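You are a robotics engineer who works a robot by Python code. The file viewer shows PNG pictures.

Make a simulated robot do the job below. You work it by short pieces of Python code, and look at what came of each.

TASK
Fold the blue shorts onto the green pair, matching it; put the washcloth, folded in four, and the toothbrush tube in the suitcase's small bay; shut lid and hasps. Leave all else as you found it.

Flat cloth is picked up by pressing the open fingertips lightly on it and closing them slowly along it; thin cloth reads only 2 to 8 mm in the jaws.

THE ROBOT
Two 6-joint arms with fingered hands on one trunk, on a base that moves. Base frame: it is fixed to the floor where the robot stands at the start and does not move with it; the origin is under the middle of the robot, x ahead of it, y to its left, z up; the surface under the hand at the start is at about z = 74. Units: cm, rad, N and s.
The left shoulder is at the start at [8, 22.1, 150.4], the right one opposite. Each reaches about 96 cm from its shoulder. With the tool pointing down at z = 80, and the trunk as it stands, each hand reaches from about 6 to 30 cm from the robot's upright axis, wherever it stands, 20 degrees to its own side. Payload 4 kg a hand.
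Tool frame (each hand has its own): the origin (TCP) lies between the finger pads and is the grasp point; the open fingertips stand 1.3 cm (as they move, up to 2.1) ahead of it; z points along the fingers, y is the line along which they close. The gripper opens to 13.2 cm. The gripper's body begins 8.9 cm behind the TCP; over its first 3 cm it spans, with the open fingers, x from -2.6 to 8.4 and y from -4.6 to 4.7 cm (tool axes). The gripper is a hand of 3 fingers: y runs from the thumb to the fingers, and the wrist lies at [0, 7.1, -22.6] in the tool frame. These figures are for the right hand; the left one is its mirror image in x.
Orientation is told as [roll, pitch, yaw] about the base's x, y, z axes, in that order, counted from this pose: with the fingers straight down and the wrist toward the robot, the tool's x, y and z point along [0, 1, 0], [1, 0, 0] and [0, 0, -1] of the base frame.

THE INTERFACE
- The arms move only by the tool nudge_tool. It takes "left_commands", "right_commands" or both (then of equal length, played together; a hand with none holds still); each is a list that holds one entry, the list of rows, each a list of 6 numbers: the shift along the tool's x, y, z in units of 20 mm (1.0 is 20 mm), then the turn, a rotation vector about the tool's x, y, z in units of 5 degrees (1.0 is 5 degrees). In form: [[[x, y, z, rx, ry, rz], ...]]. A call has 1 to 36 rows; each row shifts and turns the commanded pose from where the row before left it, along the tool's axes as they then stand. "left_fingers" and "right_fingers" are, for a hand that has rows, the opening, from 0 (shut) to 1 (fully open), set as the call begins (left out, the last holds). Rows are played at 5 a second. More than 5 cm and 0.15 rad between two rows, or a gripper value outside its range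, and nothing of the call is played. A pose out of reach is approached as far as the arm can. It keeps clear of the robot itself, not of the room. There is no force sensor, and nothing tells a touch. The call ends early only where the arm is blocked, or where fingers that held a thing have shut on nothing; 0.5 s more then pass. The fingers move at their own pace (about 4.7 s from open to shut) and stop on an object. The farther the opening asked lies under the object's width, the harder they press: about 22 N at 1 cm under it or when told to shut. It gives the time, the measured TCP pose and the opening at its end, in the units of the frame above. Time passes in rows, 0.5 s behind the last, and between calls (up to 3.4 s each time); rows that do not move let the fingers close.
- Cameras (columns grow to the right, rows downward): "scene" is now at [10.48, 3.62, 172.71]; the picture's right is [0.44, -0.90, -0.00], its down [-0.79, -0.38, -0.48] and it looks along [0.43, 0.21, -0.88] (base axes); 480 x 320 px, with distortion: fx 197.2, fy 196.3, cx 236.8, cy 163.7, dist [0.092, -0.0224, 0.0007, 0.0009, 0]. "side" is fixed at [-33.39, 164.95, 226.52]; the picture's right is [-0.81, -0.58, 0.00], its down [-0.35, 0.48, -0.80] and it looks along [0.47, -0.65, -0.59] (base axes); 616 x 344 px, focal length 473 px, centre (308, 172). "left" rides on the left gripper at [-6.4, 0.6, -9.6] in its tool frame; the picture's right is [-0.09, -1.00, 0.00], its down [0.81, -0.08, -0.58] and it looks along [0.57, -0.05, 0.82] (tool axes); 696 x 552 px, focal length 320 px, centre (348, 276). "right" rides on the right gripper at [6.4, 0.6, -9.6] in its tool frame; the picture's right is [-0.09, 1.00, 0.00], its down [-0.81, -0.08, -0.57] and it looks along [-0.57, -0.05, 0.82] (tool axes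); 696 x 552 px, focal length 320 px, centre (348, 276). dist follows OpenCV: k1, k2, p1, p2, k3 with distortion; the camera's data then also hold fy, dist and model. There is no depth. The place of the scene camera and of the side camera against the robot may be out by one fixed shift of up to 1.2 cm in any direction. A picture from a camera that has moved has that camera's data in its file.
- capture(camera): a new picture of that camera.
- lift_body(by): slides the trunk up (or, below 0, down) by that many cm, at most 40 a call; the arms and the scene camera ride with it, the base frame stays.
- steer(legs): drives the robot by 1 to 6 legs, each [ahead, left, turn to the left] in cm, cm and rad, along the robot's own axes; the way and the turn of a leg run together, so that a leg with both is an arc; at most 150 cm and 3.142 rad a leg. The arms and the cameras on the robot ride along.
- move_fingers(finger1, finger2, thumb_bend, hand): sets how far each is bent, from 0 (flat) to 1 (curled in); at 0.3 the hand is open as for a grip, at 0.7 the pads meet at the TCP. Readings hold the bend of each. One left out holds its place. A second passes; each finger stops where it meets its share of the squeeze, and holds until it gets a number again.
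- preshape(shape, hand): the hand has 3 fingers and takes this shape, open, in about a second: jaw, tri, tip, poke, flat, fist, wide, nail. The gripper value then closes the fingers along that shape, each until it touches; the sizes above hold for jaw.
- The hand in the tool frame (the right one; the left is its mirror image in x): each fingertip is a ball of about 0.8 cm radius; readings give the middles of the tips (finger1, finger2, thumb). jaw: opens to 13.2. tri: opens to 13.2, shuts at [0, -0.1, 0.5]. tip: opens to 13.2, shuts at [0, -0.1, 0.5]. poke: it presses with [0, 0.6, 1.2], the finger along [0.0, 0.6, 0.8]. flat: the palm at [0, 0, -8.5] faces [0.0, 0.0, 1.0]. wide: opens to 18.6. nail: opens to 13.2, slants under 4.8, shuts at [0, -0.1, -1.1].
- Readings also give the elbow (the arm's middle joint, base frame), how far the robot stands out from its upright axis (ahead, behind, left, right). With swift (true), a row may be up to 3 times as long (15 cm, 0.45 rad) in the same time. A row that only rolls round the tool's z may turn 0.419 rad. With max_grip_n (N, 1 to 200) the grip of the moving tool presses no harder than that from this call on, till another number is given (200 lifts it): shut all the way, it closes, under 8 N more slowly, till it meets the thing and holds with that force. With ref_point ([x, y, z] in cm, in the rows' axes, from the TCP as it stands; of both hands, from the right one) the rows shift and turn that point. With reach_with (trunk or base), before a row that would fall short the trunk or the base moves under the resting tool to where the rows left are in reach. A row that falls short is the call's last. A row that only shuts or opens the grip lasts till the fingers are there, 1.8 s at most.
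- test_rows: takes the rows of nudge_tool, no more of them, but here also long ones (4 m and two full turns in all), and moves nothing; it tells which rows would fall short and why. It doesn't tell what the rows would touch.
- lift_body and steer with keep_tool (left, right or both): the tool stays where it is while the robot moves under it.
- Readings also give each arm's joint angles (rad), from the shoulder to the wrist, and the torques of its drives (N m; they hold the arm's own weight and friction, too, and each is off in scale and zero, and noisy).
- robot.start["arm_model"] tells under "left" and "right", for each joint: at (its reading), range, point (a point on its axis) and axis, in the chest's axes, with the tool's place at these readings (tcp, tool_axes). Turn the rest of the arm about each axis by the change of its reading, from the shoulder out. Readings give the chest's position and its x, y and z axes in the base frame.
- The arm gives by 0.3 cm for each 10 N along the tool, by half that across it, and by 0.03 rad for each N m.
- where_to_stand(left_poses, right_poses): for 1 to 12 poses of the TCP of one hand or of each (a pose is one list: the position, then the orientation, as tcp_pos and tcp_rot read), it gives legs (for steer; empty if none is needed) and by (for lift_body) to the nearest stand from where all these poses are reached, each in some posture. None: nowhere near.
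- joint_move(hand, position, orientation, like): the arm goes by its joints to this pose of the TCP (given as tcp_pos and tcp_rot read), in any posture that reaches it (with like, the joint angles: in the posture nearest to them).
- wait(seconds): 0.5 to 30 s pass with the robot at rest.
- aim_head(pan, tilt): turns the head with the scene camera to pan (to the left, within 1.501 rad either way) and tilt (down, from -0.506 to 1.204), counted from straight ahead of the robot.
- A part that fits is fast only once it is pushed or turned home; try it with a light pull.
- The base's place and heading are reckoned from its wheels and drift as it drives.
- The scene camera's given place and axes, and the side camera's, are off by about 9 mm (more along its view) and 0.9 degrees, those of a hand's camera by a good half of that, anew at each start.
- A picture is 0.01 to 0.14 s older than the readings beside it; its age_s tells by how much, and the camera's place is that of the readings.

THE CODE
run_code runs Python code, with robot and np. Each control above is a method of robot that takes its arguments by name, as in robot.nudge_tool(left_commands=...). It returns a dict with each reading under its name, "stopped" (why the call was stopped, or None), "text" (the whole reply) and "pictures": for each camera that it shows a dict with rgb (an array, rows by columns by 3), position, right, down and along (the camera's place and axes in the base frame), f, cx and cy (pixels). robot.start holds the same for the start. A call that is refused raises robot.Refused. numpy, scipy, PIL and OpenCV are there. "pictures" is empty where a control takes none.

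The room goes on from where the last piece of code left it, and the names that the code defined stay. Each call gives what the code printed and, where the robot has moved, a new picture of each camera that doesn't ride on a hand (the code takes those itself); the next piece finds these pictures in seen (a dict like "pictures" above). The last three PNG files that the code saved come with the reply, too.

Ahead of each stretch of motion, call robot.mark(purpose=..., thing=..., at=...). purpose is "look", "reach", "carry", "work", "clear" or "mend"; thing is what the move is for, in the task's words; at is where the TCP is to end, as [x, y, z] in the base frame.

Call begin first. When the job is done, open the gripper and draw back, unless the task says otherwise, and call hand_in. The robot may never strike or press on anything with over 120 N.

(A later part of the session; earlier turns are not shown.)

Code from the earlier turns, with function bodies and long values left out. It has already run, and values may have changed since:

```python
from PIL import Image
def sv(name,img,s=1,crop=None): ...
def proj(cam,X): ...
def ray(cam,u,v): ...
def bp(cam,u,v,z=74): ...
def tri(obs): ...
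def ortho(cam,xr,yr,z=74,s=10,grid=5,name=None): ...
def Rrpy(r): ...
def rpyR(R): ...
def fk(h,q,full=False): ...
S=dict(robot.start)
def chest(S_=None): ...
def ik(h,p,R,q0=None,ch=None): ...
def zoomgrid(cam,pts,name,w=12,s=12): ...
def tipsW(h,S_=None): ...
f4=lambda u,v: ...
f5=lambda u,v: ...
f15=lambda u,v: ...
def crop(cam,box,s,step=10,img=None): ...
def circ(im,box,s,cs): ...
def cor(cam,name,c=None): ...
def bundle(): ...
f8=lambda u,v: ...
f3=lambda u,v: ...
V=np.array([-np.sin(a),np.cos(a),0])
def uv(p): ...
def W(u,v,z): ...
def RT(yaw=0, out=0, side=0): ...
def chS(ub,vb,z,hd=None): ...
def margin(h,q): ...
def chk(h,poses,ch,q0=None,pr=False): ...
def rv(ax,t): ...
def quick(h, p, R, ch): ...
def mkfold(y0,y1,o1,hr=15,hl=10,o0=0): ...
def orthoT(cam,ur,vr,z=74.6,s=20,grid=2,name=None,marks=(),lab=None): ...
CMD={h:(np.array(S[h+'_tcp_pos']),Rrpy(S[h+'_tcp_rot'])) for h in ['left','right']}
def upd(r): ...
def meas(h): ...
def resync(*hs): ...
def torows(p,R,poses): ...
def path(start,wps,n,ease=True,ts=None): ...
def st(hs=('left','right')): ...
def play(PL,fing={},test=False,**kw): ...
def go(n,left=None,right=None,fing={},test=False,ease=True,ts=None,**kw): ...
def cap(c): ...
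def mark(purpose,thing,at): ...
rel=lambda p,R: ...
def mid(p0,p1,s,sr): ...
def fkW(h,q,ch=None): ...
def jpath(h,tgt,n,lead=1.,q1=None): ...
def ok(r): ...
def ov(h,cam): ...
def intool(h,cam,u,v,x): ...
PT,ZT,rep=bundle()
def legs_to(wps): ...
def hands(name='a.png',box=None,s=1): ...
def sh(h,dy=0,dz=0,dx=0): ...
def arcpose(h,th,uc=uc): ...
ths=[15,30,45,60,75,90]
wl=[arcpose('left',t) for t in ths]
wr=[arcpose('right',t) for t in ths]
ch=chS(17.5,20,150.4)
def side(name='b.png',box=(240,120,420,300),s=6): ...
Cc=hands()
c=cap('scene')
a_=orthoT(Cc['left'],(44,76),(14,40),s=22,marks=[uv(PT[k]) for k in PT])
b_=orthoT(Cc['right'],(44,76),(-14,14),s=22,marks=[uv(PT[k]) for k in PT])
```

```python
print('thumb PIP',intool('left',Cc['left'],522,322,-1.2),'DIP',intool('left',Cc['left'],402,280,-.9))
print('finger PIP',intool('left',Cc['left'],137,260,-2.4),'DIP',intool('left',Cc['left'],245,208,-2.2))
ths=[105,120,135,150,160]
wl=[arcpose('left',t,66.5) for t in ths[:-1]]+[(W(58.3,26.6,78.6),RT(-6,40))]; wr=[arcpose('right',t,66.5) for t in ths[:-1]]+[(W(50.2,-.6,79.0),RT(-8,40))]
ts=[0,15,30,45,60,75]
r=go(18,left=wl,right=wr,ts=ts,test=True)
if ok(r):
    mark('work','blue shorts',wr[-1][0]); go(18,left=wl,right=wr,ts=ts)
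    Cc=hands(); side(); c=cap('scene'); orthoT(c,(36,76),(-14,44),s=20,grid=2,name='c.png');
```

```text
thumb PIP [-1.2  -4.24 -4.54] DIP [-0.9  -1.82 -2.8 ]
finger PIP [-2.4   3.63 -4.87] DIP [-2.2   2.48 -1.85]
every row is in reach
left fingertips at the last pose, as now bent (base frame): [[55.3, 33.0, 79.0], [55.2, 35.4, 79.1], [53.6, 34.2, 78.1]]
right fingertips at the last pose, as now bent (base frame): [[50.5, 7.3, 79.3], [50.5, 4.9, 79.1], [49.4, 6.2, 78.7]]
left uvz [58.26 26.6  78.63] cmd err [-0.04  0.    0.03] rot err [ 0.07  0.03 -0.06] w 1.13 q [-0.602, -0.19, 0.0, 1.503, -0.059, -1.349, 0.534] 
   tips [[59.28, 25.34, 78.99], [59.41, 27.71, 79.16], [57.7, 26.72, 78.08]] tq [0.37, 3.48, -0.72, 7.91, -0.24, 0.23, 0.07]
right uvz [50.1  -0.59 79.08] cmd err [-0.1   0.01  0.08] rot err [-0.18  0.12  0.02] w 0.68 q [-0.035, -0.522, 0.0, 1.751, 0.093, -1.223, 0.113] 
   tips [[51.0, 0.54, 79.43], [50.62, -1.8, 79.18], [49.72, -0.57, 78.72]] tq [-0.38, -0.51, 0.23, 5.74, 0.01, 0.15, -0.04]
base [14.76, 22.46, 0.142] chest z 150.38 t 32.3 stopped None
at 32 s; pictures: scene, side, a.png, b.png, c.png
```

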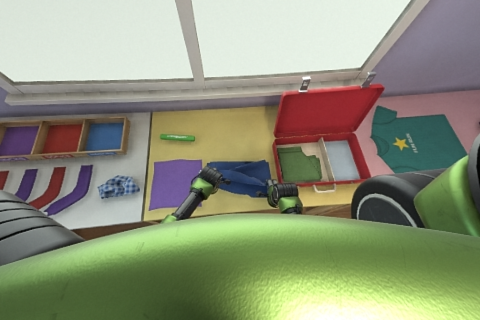

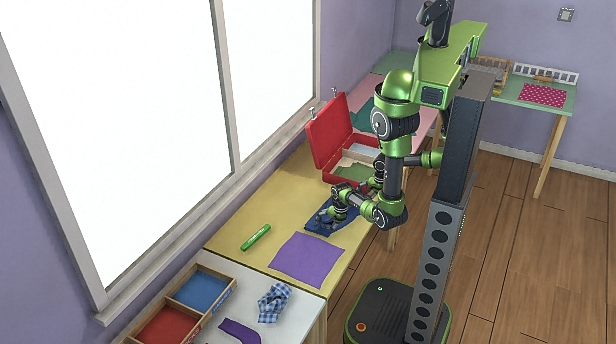

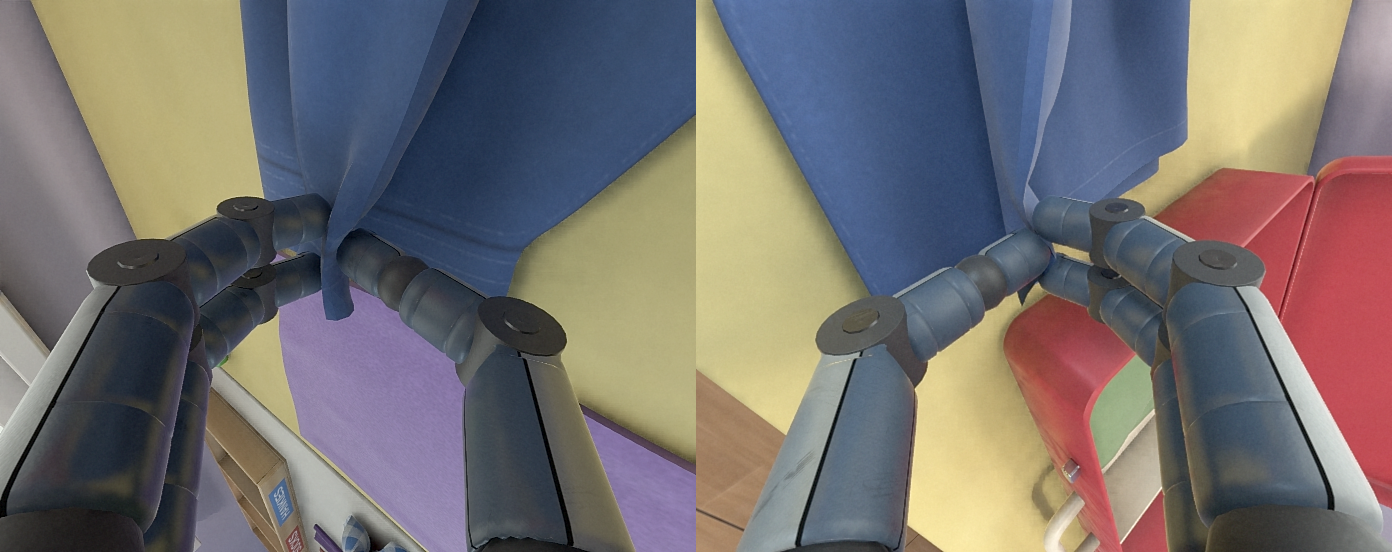

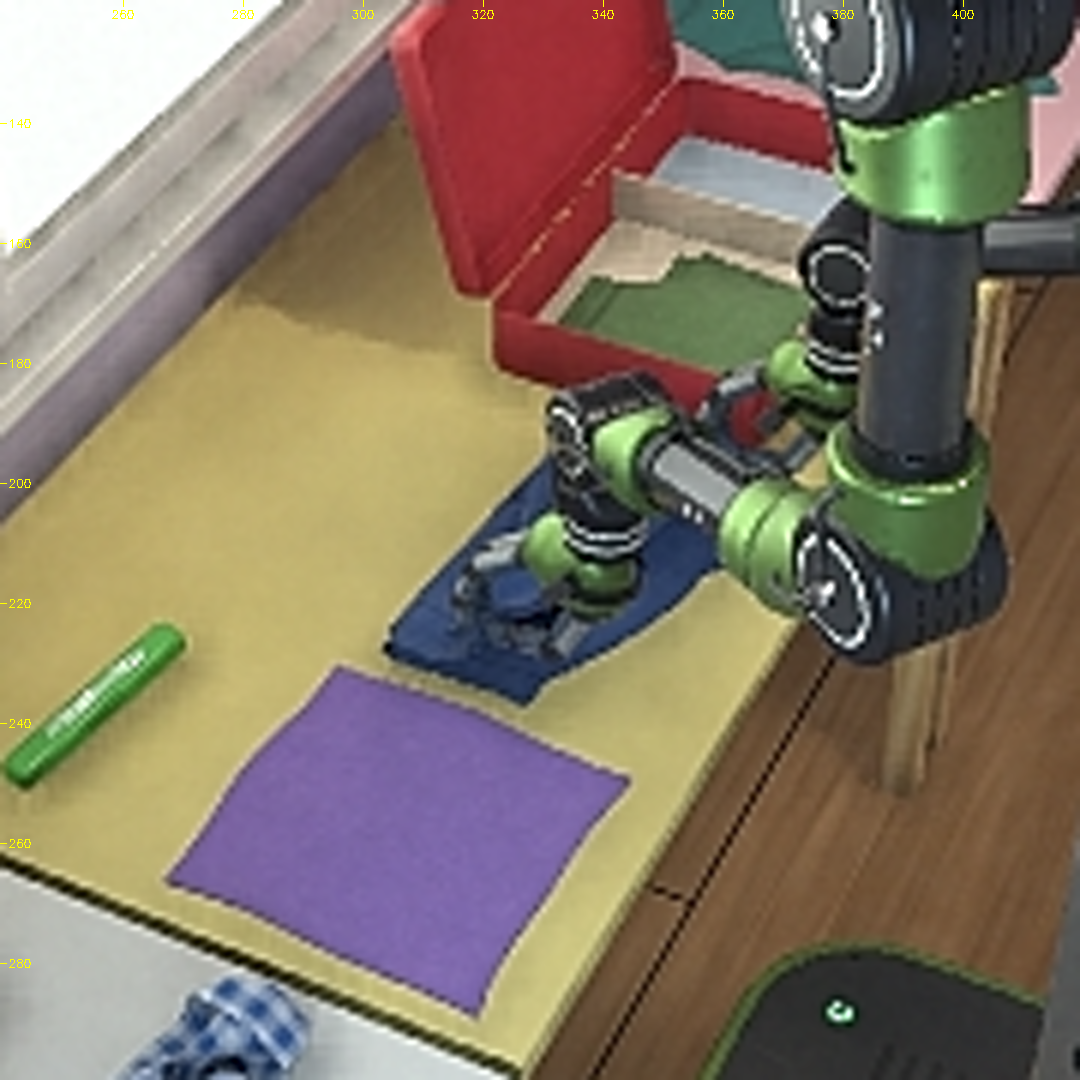

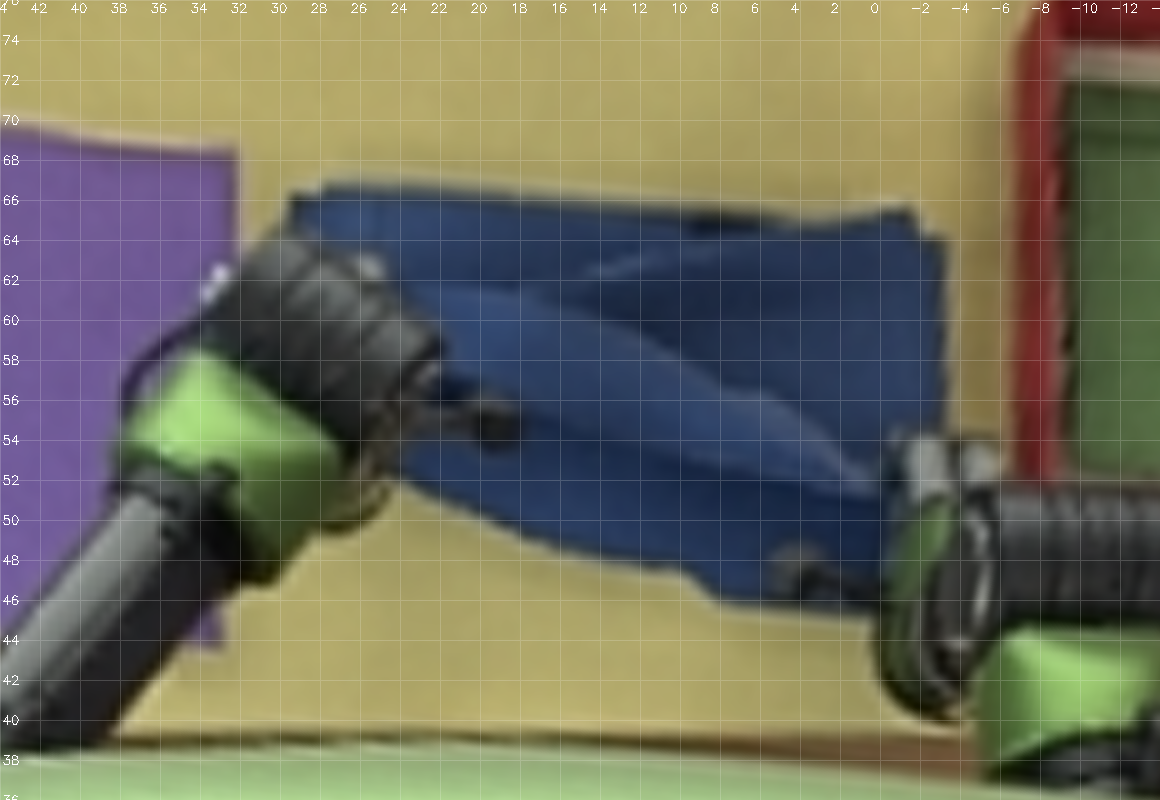

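```python
def shW(h,du=0,dv=0,dz=0,R=None):
    p,R0_=CMD[h]; return (p+W(du,dv,dz),R0_ if R is None else R)
mark('clear','blue shorts',shW('right',-4,0,0)[0])
wl=[shW('left',-.3,0,-.2),shW('left',-3.5,0,-.6,RT(-6,30))]; wr=[shW('right',-.3,0,-.3),shW('right',-3.5,0,-1.1,RT(-8,30))]
go(9,left=wl,right=wr,ts=[0,1,2.6],ease=False,fing={'left':4.2,'right':4.2})
Cc=hands(); side(); c=cap('scene'); orthoT(c,(36,76),(-14,44),s=20,grid=2,name='c.png');
```

```text
left uvz [54.74 26.64 78.03] cmd err [-0.06  0.04  0.03] rot err [ 0.14 -0.2   0.1 ] w 4.29 q [-0.595, -0.19, 0.0, 1.522, 0.037, -1.51, 0.503] 
   tips [[57.43, 25.09, 78.97], [57.67, 27.54, 79.02], [52.38, 26.92, 76.25]] tq [-0.81, 4.04, -0.58, 7.75, 0.12, -0.02, 0.1]
right uvz [46.57 -0.59 77.93] cmd err [-0.13  0.01  0.03] rot err [-0.16 -0.11  0.05] w 4.21 q [-0.037, -0.515, 0.0, 1.749, 0.093, -1.398, 0.129] 
   tips [[49.34, 0.19, 79.08], [49.17, -2.22, 78.78], [44.16, -0.13, 76.0]] tq [-0.4, -0.59, 0.09, 6.12, 0.08, -0.13, -0.11]
base [14.76, 22.46, 0.142] chest z 150.38 t 35.3 stopped None
at 35 s; pictures: scene, side, a.png, b.png, c.png
```

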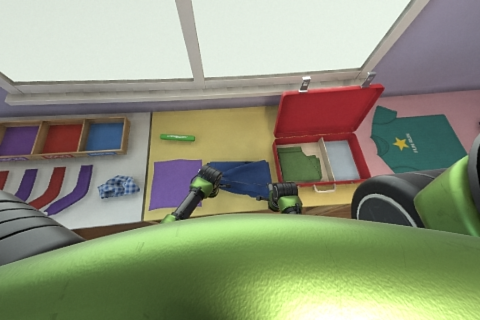

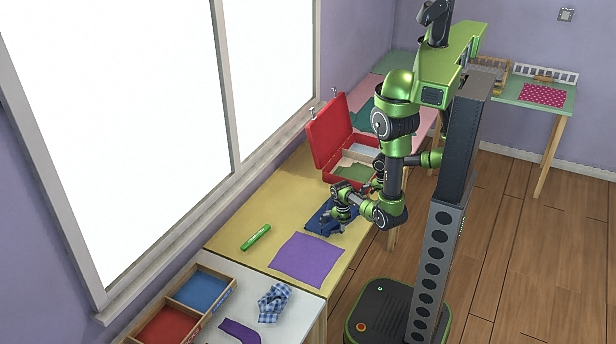

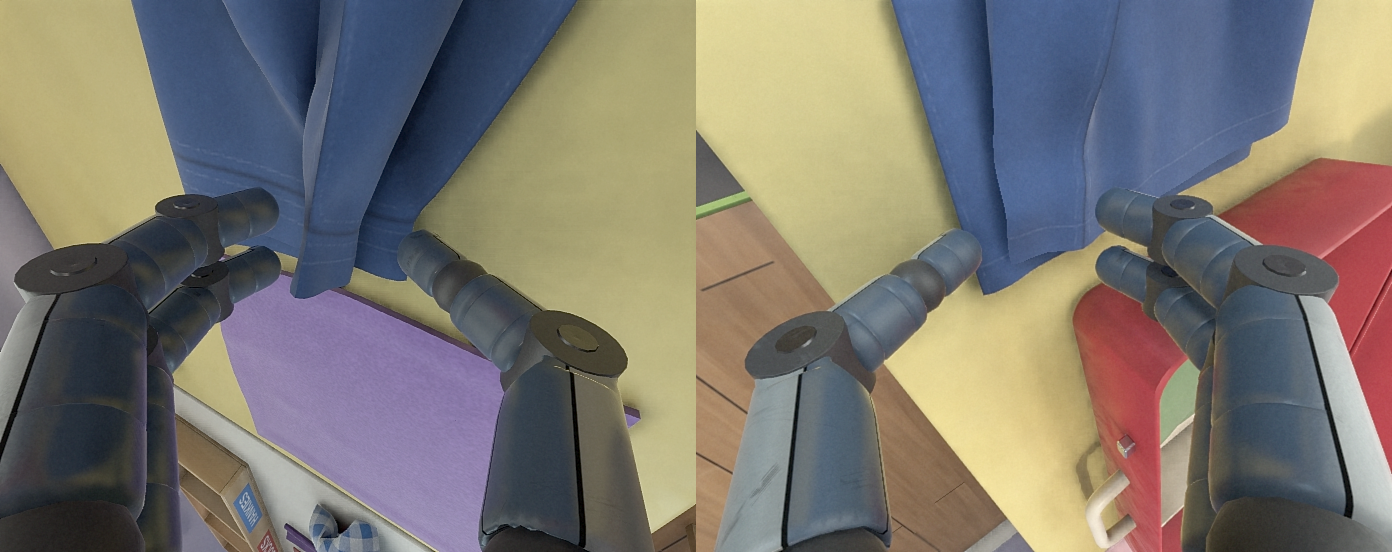

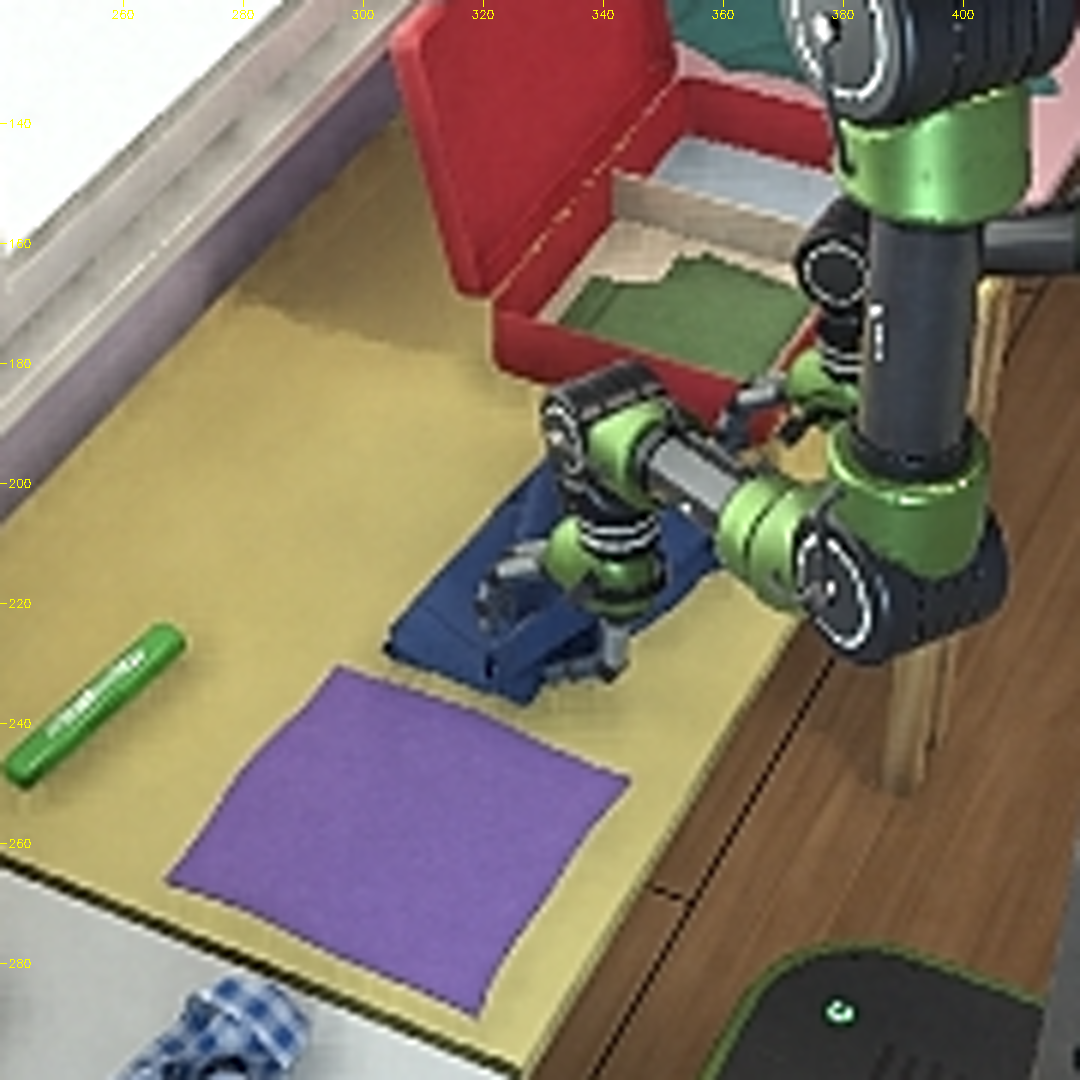

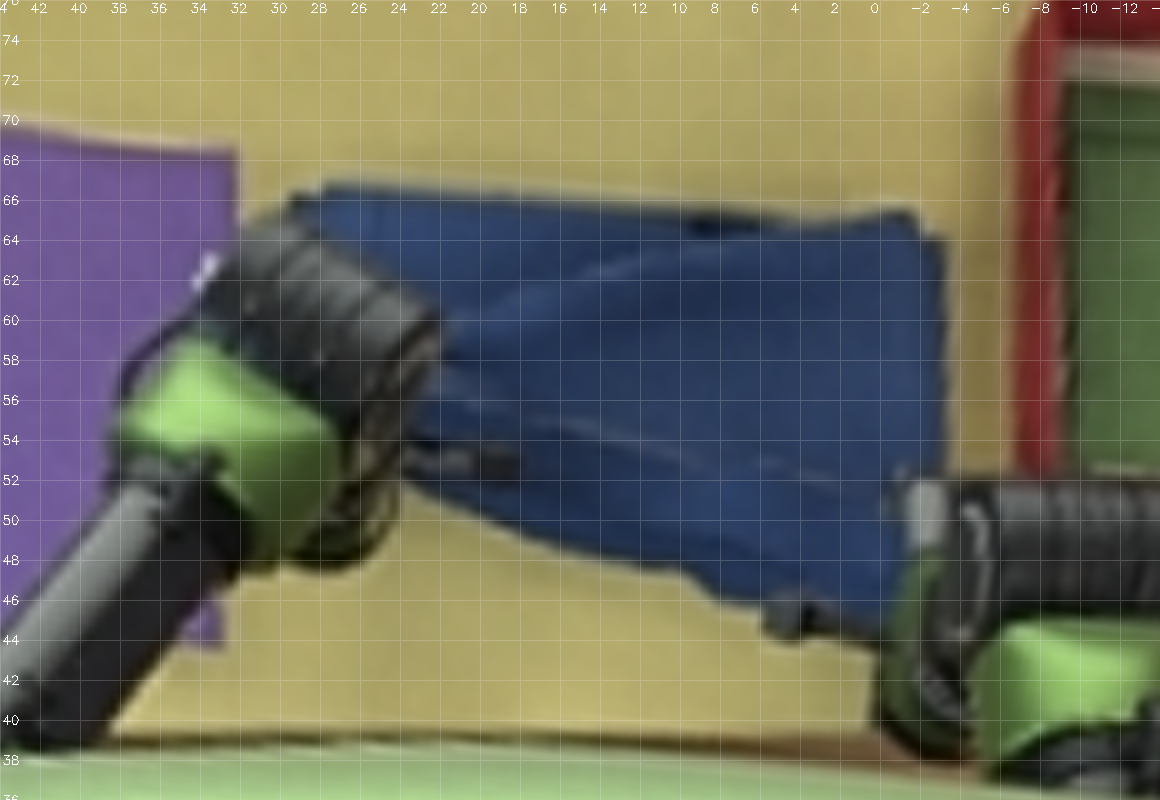

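```python
a_=orthoT(Cc['left'],(40,70),(12,36),z=75.0,s=26,marks=uv(tipsW('left'))); b_=orthoT(Cc['right'],(40,70),(-10,14),z=75.0,s=26,marks=uv(tipsW('right')))
Image.fromarray((255*(np.hstack([a_,b_])/255.)**.7).astype(np.uint8)).save('a.png')
hands('b.png',box=(220,60,460,330),s=3)
c=cap('side'); im=crop(c,(296,196,362,244),18,10); Image.fromarray((255*(im/255.)**.6).astype(np.uint8)).save('c.png')
# hem / waist ends of the flap: they lie in the planes v=-3.2 and v=29.6
def onv(cam,u_,v_,vv):
    d=ray(cam,u_,v_); return uv(cam['position']+d*(vv-cam['position']@V)/(d@V))
for n,px in {'edge':(291,293),'mid':(310,298),'top':(348,287),'bottomcorner':(405,280)}.items(): print('L',n,onv(Cc['left'],*px,29.6))
for n,px in {'edge':(1086-696,247),'mid':(1045-696,256),'fold':(1010-696,262),'bottomcorner':(985-696,295)}.items(): print('R',n,onv(Cc['right'],*px,-3.2))
```

```text
L edge [57.29 29.6  77.89]
L mid [56.34 29.6  77.77]
L top [55.28 29.6  76.29]
L bottomcorner [53.22 29.6  74.56]
R edge [49.97 -3.2  75.49]
R mid [48.12 -3.2  74.53]
R fold [46.57 -3.2  73.55]
R bottomcorner [44.52 -3.2  75.13]
at 35 s; pictures: a.png, b.png, c.png
```

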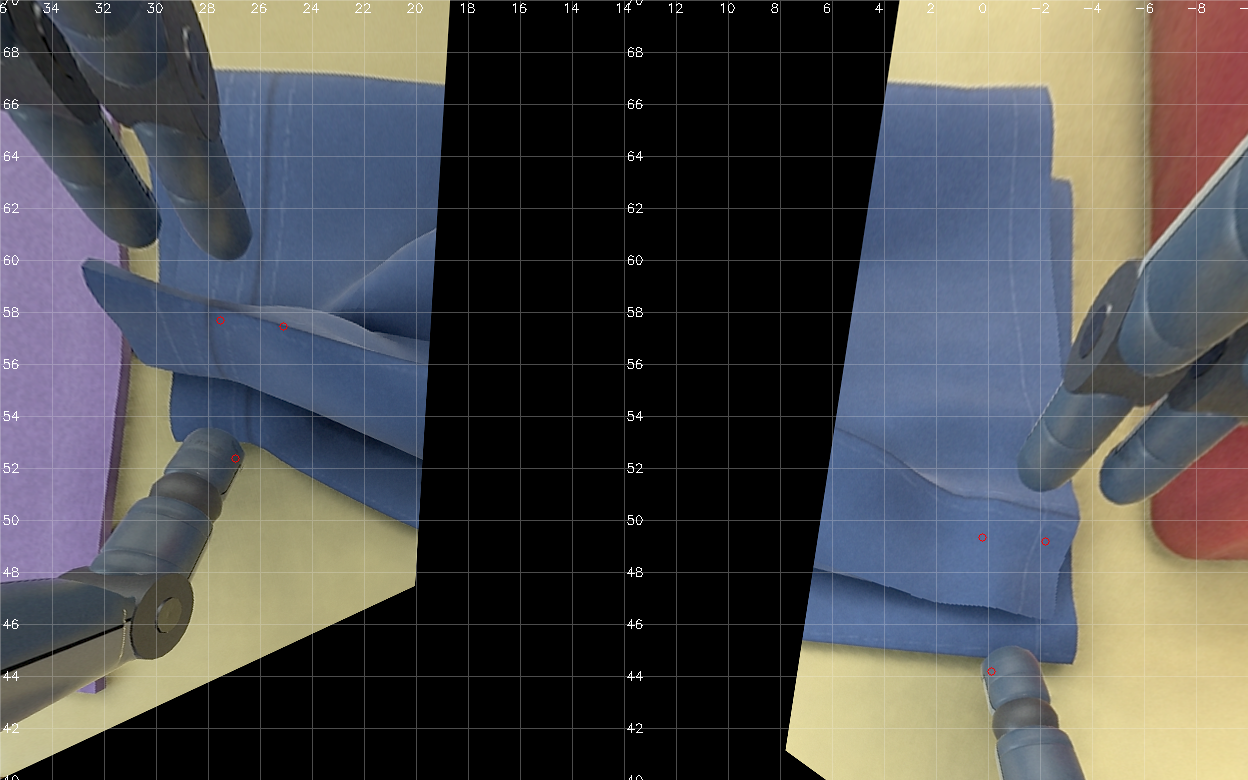

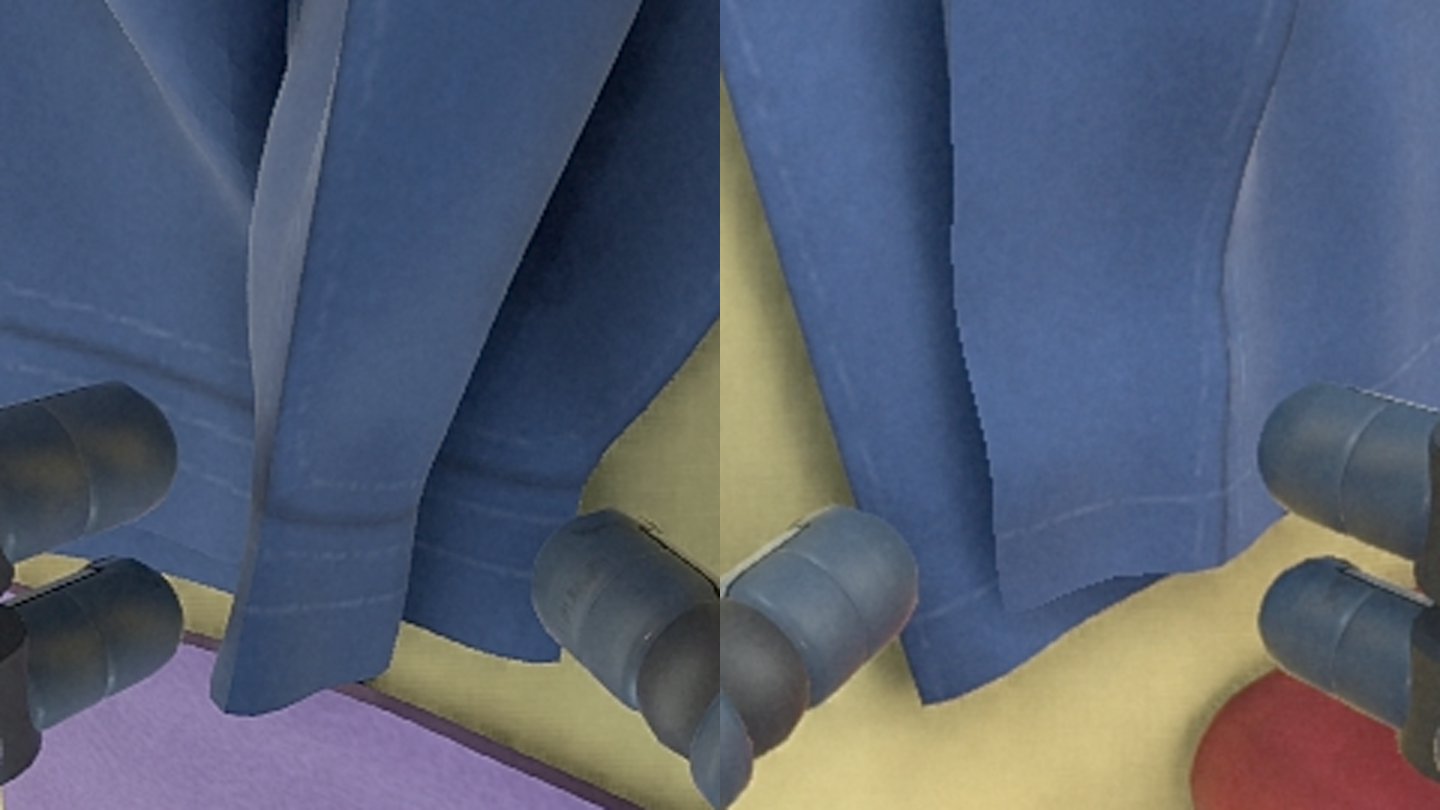

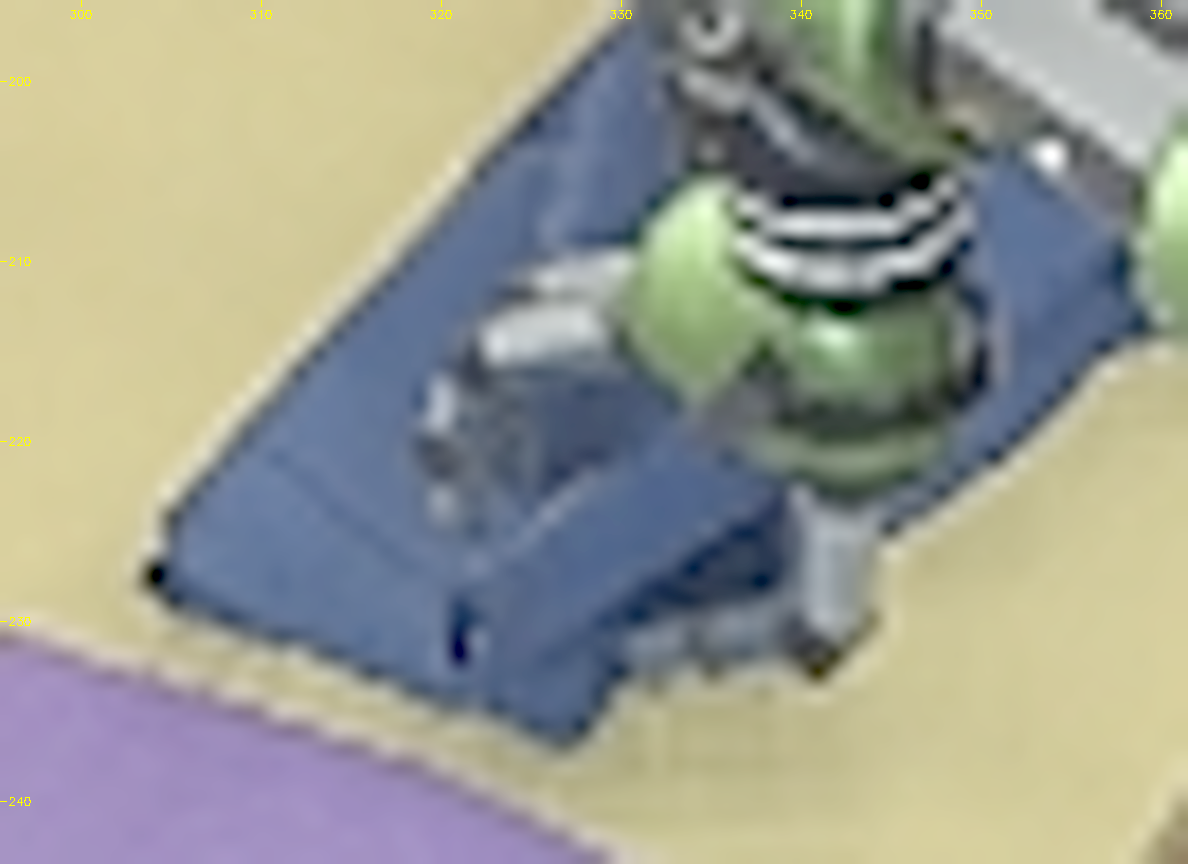

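```python
def at(pt,R,off): return (np.array(pt)-R@np.array(off),R)
oL=[0,3.45,.65]; oR=[0,2.8,.53]
wl=[at(W(59.3,26.2,78.8),RT(-6,10),oL),at(W(59.9,26,76.5),RT(-6,-3),oL),at(W(58.5,26,76.1),RT(-6,-3),oL),at(W(54.6,26,76.0),RT(-6,-3),oL)]
wr=[at(W(52.5,.5,78.3),RT(-8,10),oR),at(W(53.2,1,75.9),RT(-8,-5),oR),at(W(52.9,1,75.55),RT(-8,-5),oR),at(W(48.9,1,75.55),RT(-8,-5),oR)]
chk('right',wr,chest(),pr=True);chk('left',wl,chest(),pr=True)
ts=[0,4,8,10,18]
r=go(18,left=wl,right=wr,ts=ts,ease=False,test=True)
```

```text
right [49.68  0.89 78.34] [-0.08 -0.23  0.    1.58  0.13 -1.86  0.21] err 0.00 elbow [ 20.23  -2.64 113.  ] wrist [ 52.65  -0.09 101.77]
right [50.48  1.39 76.67] [-0.08 -0.02  0.    1.27  0.16 -2.01  0.23] err 0.33 elbow [ 28.04  -2.03 112.8 ] wrist [59.19  0.44 98.41]
right [50.18  1.39 76.32] [-0.08 -0.02  0.    1.26  0.16 -2.01  0.23] err 0.09 elbow [ 28.02  -2.03 112.8 ] wrist [59.06  0.42 98.15]
right [46.18  1.39 76.32] [-0.09 -0.13  0.    1.37  0.17 -2.01  0.24] err 0.13 elbow [ 23.96  -2.36 112.7 ] wrist [55.01  0.43 98.15]
left [55.81 26.56 78.84] [-0.45  0.02  0.    1.34  0.16 -1.86  0.35] err 0.00 elbow [ 29.32  39.88 113.06] wrist [ 58.82  25.82 102.28]
left [56.51 26.36 77.33] [-0.39  0.22  0.    1.    0.21 -1.94  0.29] err 0.00 elbow [ 36.18  37.33 114.75] wrist [64.71 25.63 99.49]
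left [55.11 26.36 76.93] [-0.41  0.19  0.    1.03  0.22 -1.94  0.3 ] err 0.00 elbow [ 34.92  37.7  114.33] wrist [63.31 25.63 99.09]
left [51.21 26.36 76.83] [-0.45  0.08  0.    1.17  0.25 -1.96  0.35] err 0.00 elbow [ 31.17  39.01 113.38] wrist [59.41 25.62 98.98]
every row is in reach
left fingertips at the last pose, as now bent (base frame): [[50.1, 31.9, 76.2], [50.0, 34.3, 76.1], [44.1, 32.9, 76.6]]
right fingertips at the last pose, as now bent (base frame): [[48.4, 8.8, 75.6], [48.4, 6.4, 75.6], [42.5, 7.6, 76.2]]
at 35 s; pictures: scene, side
```

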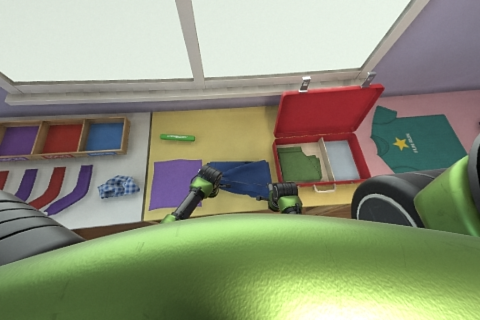

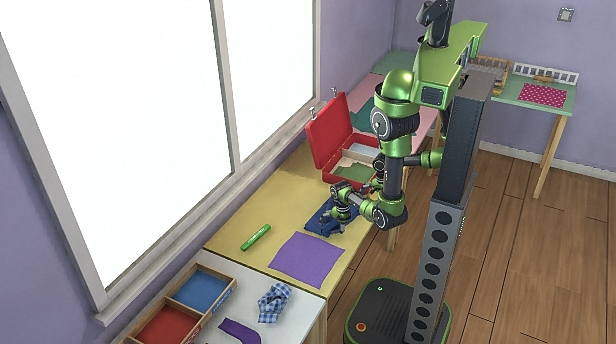

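```python
wr=[at(W(52.5,.5,78.3),RT(-8,12),oR),at(W(53.2,1,75.9),RT(-8,-2),oR),at(W(52.9,1,75.55),RT(-8,-2),oR),at(W(48.9,1,75.55),RT(-8,-2),oR)]
mark('work','blue shorts',wr[-1][0])
go(18,left=wl,right=wr,ts=ts,ease=False,fing={'left':5.5})
Cc=hands(); c=cap('scene'); orthoT(c,(36,76),(-14,44),s=20,grid=2,name='c.png');
a_=orthoT(Cc['left'],(40,70),(12,36),z=75.0,s=26,marks=uv(tipsW('left'))); b_=orthoT(Cc['right'],(40,70),(-10,14),z=75.0,s=26,marks=uv(tipsW('right')))
Image.fromarray((255*(np.hstack([a_,b_])/255.)**.7).astype(np.uint8)).save('b.png'); print(S['left_fingertips'],S['right_fingertips'])
```

```text
left uvz [51.23 26.37 76.87] cmd err [0.02 0.01 0.04] rot err [ 0.03 -0.06 -0.09] w 5.43 q [-0.454, 0.068, 0.0, 1.19, 0.257, -1.963, 0.354] 
   tips [[54.6, 24.8, 76.19], [54.79, 27.23, 76.13], [47.61, 26.8, 76.65]] tq [-0.47, 7.18, -0.39, 7.76, 0.24, -0.55, -0.11]
right uvz [46.08  1.42 76.24] cmd err [-0.07  0.03  0.06] rot err [-0.12  0.03  0.02] w 4.24 q [-0.091, -0.178, 0.0, 1.435, 0.161, -1.97, 0.241] 
   tips [[49.13, 2.24, 75.57], [48.72, -0.22, 75.58], [43.01, 1.88, 75.89]] tq [0.93, 5.38, 0.31, 5.66, 0.0, -0.68, -0.14]
base [14.76, 22.46, 0.142] chest z 150.38 t 39.4 stopped None
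[[-1.2, 3.55, 0.51], [1.23, 3.49, 0.56], [0.04, -3.62, 0.4]] [[1.24, 2.93, 0.56], [-1.25, 2.87, 0.57], [0.03, -3.09, 0.46]]
at 39 s; pictures: scene, side, a.png, c.png, b.png
```

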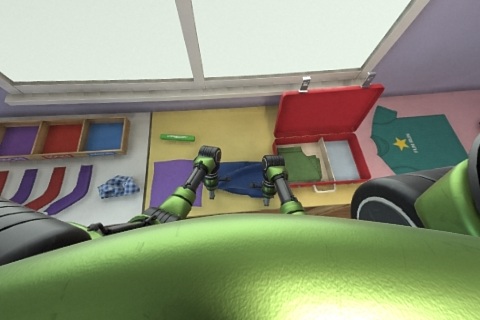

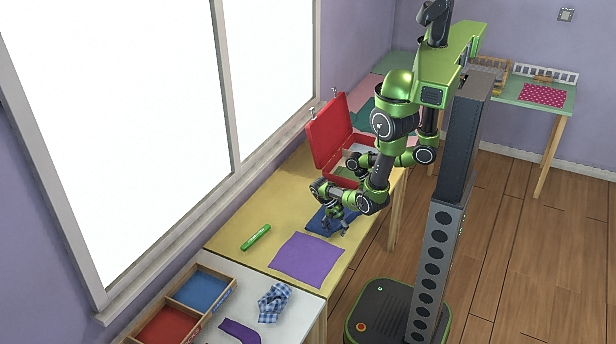

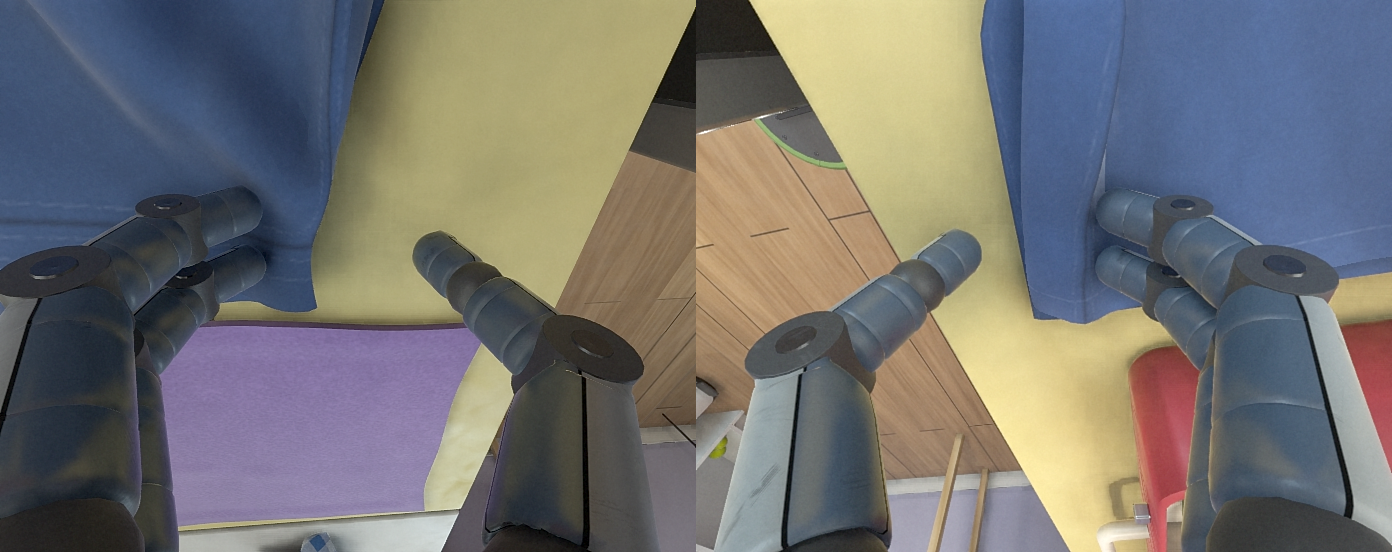

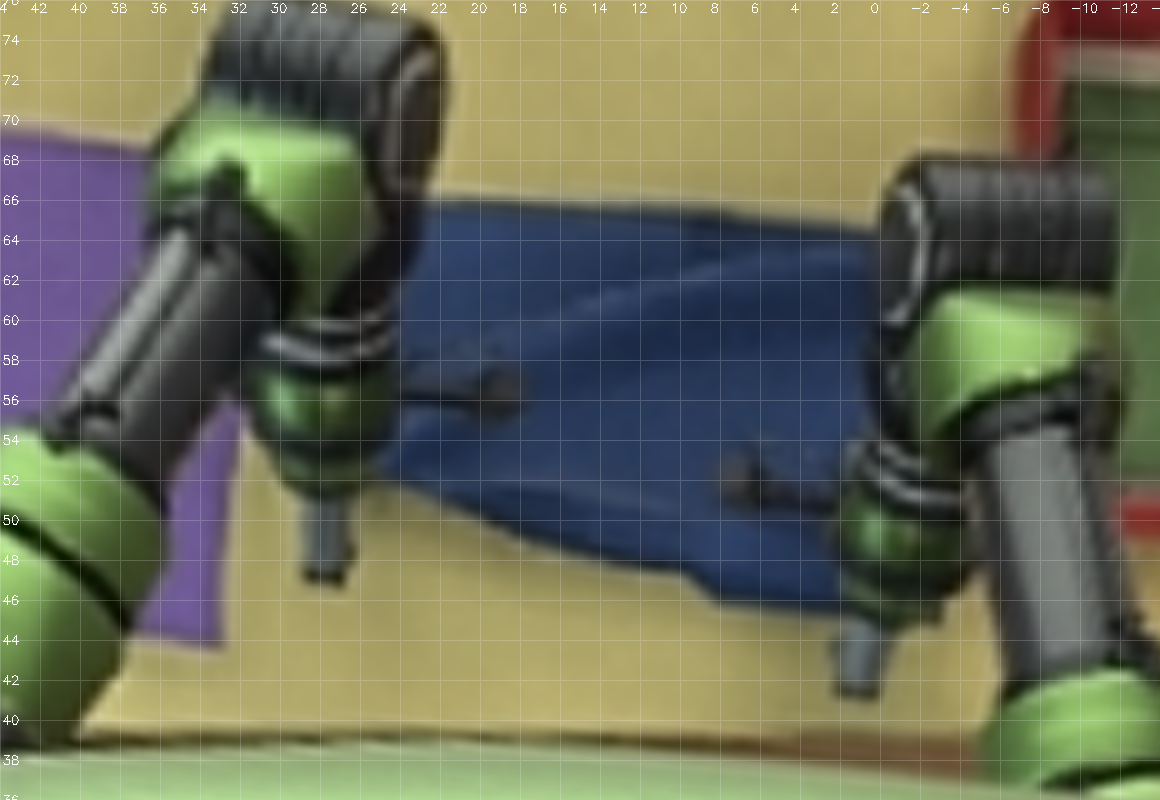

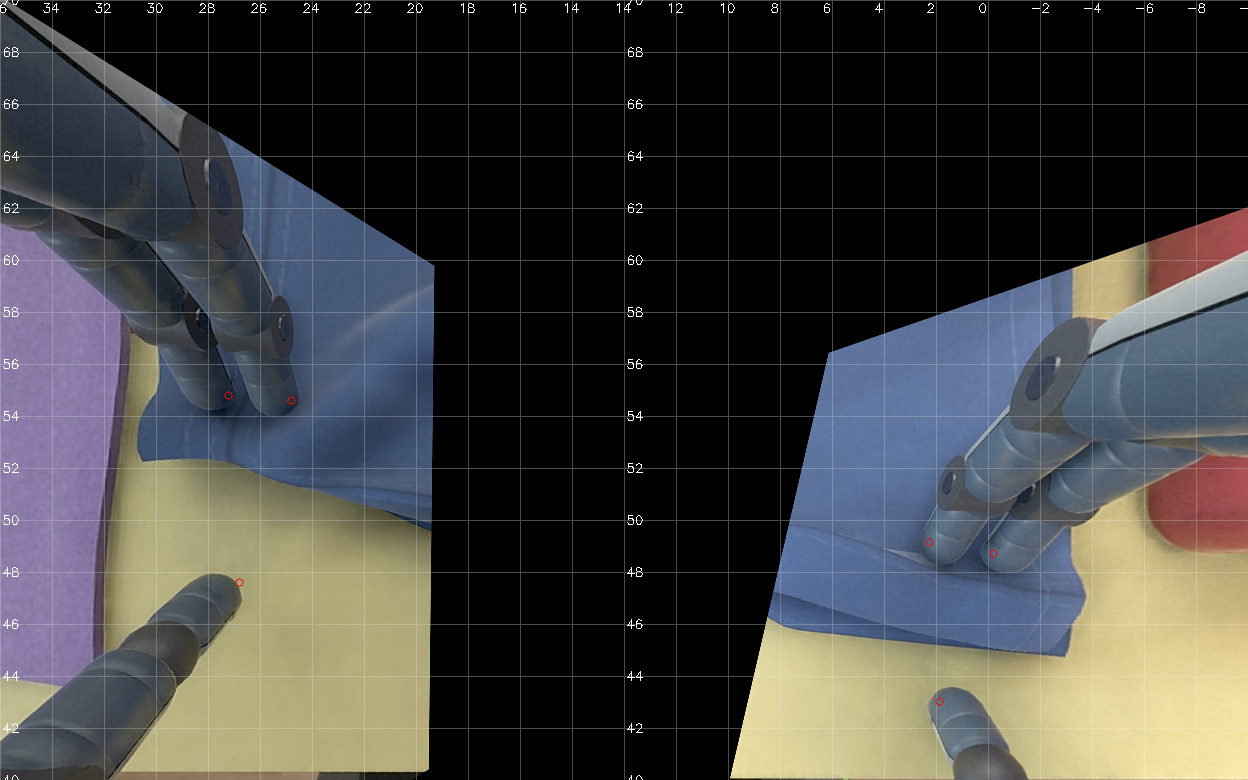

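```python
ch=chest()
for p,R in [((57.2,27,76),RT(-90)),((57.2,22,86),RT(-85,10)),((57.2,12,97),RT(-70,25)),((58,0,108),RT(-45,40)),((62,-10,112),RT(-20,55)),((68,-18.5,112),RT(0,60)),((68,-18.5,106),RT(0,52)),((58,-18.5,99),RT(0,40)),((52,-18.5,93),RT(0,30)),((60,-18.5,88),RT(0,22)),((67.5,-18.5,79),RT(0,0))]:
    chk('right',[(W(*p),R)],ch,pr=True)
wl=[(W(51.5,28,79.5),RT(-6,10)),(W(55,40,84),RT(-3,20)),(W(57,52,84),RT(0,20))]
wr=[(W(46.5,2,79),RT(-15,10)),(W(52,14,82),RT(-55,8)),(W(57.2,26.5,80.5),RT(-90,0))]
r=go(20,left=wl,right=wr,ts=[0,1,3,5.5],test=True)
if ok(r):
    mark('reach','blue shorts',W(57.2,27,76)); go(20,left=wl,right=wr,ts=[0,1,3,5.5],fing={'right':4.6})
    Cc=hands(); c=cap('scene'); orthoT(c,(36,76),(-14,44),s=20,grid=2,name='c.png');
    b_=orthoT(Cc['right'],(42,70),(10,40),z=75.0,s=30,marks=uv(tipsW('right')))
    Image.fromarray((255*(b_/255.)**.7).astype(np.uint8)).save('b.png')
```

```text
right [57.2 27.  76. ] [-0.61  0.11  0.    1.12  0.72 -0.93  1.82] err 0.00 elbow [ 31.77   2.26 113.54] wrist [57.21 19.93 98.55]
right [57.2 22.  86. ] [-0.54 -0.12  0.    1.67  0.59 -1.15  1.83] err 0.00 elbow [ 24.64  -2.63 112.68] wrist [ 53.9   14.95 108.32]
right [57.2 12.  97. ] [-0.3  -0.32  0.    2.14  0.57 -1.48  1.42] err 0.00 elbow [ 17.33  -4.71 113.58] wrist [ 49.87   5.35 118.46]
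right [ 58.   0. 108.] [ 0.12 -0.34  0.    2.46  0.53 -1.97  0.74] err 0.00 elbow [ 16.5   -1.19 113.71] wrist [ 47.34  -5.   128.49]
right [ 62. -10. 112.] [ 0.43 -0.25  0.    2.45  0.35 -2.01 -0.01] err 0.03 elbow [ 20.27   0.02 113.07] wrist [ 47.31 -12.4  130.35]
right [ 68.  -18.5 112. ] [ 0.55 -0.07  0.    2.26  0.18 -1.88 -0.46] err 0.00 elbow [ 26.29  -2.89 112.7 ] wrist [ 52.  -18.5 129.4]
right [ 68.  -18.5 106. ] [ 0.51 -0.06  0.    2.12  0.1  -1.88 -0.46] err 0.00 elbow [ 26.62  -3.02 112.71] wrist [ 54.58 -18.5  125.46]
right [ 58.  -18.5  99. ] [ 0.6  -0.23  0.    2.14 -0.   -1.91 -0.6 ] err 0.00 elbow [ 21.29   0.45 112.98] wrist [ 48.92 -18.5  120.82]
right [ 52.  -18.5  93. ] [ 0.65 -0.3   0.    2.05 -0.11 -1.9  -0.67] err 0.00 elbow [ 19.43   2.11 113.38] wrist [ 46.85 -18.5  116.07]
right [ 60.  -18.5  88. ] [ 0.46 -0.04  0.    1.69 -0.15 -1.93 -0.49] err 0.00 elbow [ 27.28  -3.27 112.75] wrist [ 58.11 -18.5  111.56]
right [ 67.5 -18.5  79. ] [ 0.32  0.57  0.    0.51 -0.21 -1.75 -0.28] err 0.00 elbow [ 47.55  -9.64 120.92] wrist [ 74.57 -18.5  101.55]
every row is in reach
left fingertips at the last pose, as now bent (base frame): [[53.1, 58.4, 84.8], [52.8, 60.8, 84.7], [46.3, 58.7, 82.4]]
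right fingertips at the last pose, as now bent (base frame): [[54.7, 31.2, 79.9], [52.3, 30.9, 80.0], [52.7, 36.9, 80.1]]
Traceback (most recent call last):
  File "code34", line 9, in <module>
    mark('reach','blue shorts',W(57.2,27,76)); go(20,left=wl,right=wr,ts=[0,1,3,5.5],fing={'right':4.6})
                                               ~~^^^^^^^^^^^^^^^^^^^^^^^^^^^^^^^^^^^^^^^^^^^^^^^^^^^^^^^
  File "code12", line 43, in go
    return play(PL,fing,test,**kw)
  File "code12", line 37, in play
    r=upd(robot.nudge_tool(**args,**kw))
          ~~~~~~~~~~~~~~~~^^^^^^^^^^^^^
Refused: row 10 steps farther than a row can; nothing moved
at 39 s; pictures: scene, side
```

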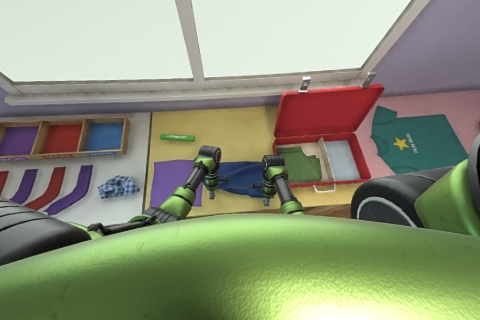

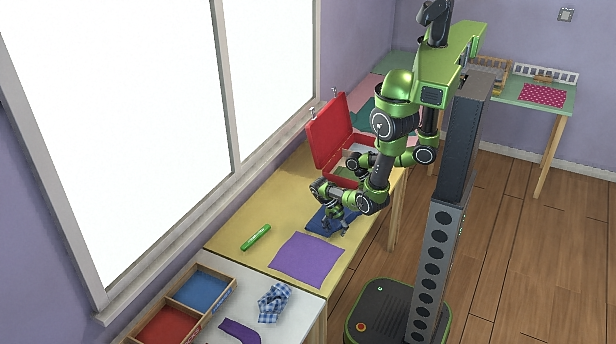

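```python
def maxstep(h,poses):
    rows=np.array(torows(*CMD[h],poses)); return np.linalg.norm(rows[:,:3],axis=1).max()*2,np.radians(np.linalg.norm(rows[:,3:],axis=1).max()*5)
_go=go
def go(n,left=None,right=None,fing={},test=False,ease=True,ts=None,**kw):
    while n<36:
        m=[maxstep(h,path(CMD[h],w,n,ease,ts)) for h,w in(('left',left),('right',right)) if w is not None]
        if max(x[0] for x in m)<4.8 and max(x[1] for x in m)<.145: break
        n+=1
    return _go(n,left,right,fing,test,ease,ts,**kw)
def gam(im,g=.7): return (255*(im/255.)**g).astype(np.uint8)
mark('reach','blue shorts',W(57.2,27,76)); go(20,left=wl,right=wr,ts=[0,1,3,5.5],fing={'right':4.6})
Cc=hands(); c=cap('scene'); orthoT(c,(36,76),(-14,44),s=20,grid=2,name='c.png');
Image.fromarray(gam(orthoT(Cc['right'],(42,70),(10,40),z=75.0,s=30,marks=uv(tipsW('right'))))).save('b.png')
```

```text
left uvz [57.01 51.98 84.02] cmd err [ 0.01 -0.02  0.02] rot err [-0.11 -0.01 -0.06] w 5.43 q [0.312, -0.157, 0.0, 1.691, -0.11, -1.864, -0.328] 
   tips [[60.52, 50.78, 84.76], [60.48, 53.21, 84.68], [53.74, 52.02, 82.41]] tq [-0.16, 4.33, -0.65, 9.11, 0.08, -0.17, 0.15]
right uvz [57.22 26.58 80.48] cmd err [ 0.02  0.08 -0.02] rot err [-0.2   0.2   0.02] w 4.59 q [-0.597, 0.044, 0.0, 1.344, 0.654, -1.054, 1.936] 
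   tips [[58.37, 23.46, 79.87], [56.02, 23.4, 80.02], [57.26, 29.85, 80.05]] tq [0.17, 10.47, 0.31, 7.11, 0.33, 0.09, -0.11]
base [14.76, 22.46, 0.142] chest z 150.38 t 45.0 stopped None
at 45 s; pictures: scene, side, a.png, c.png, b.png
```

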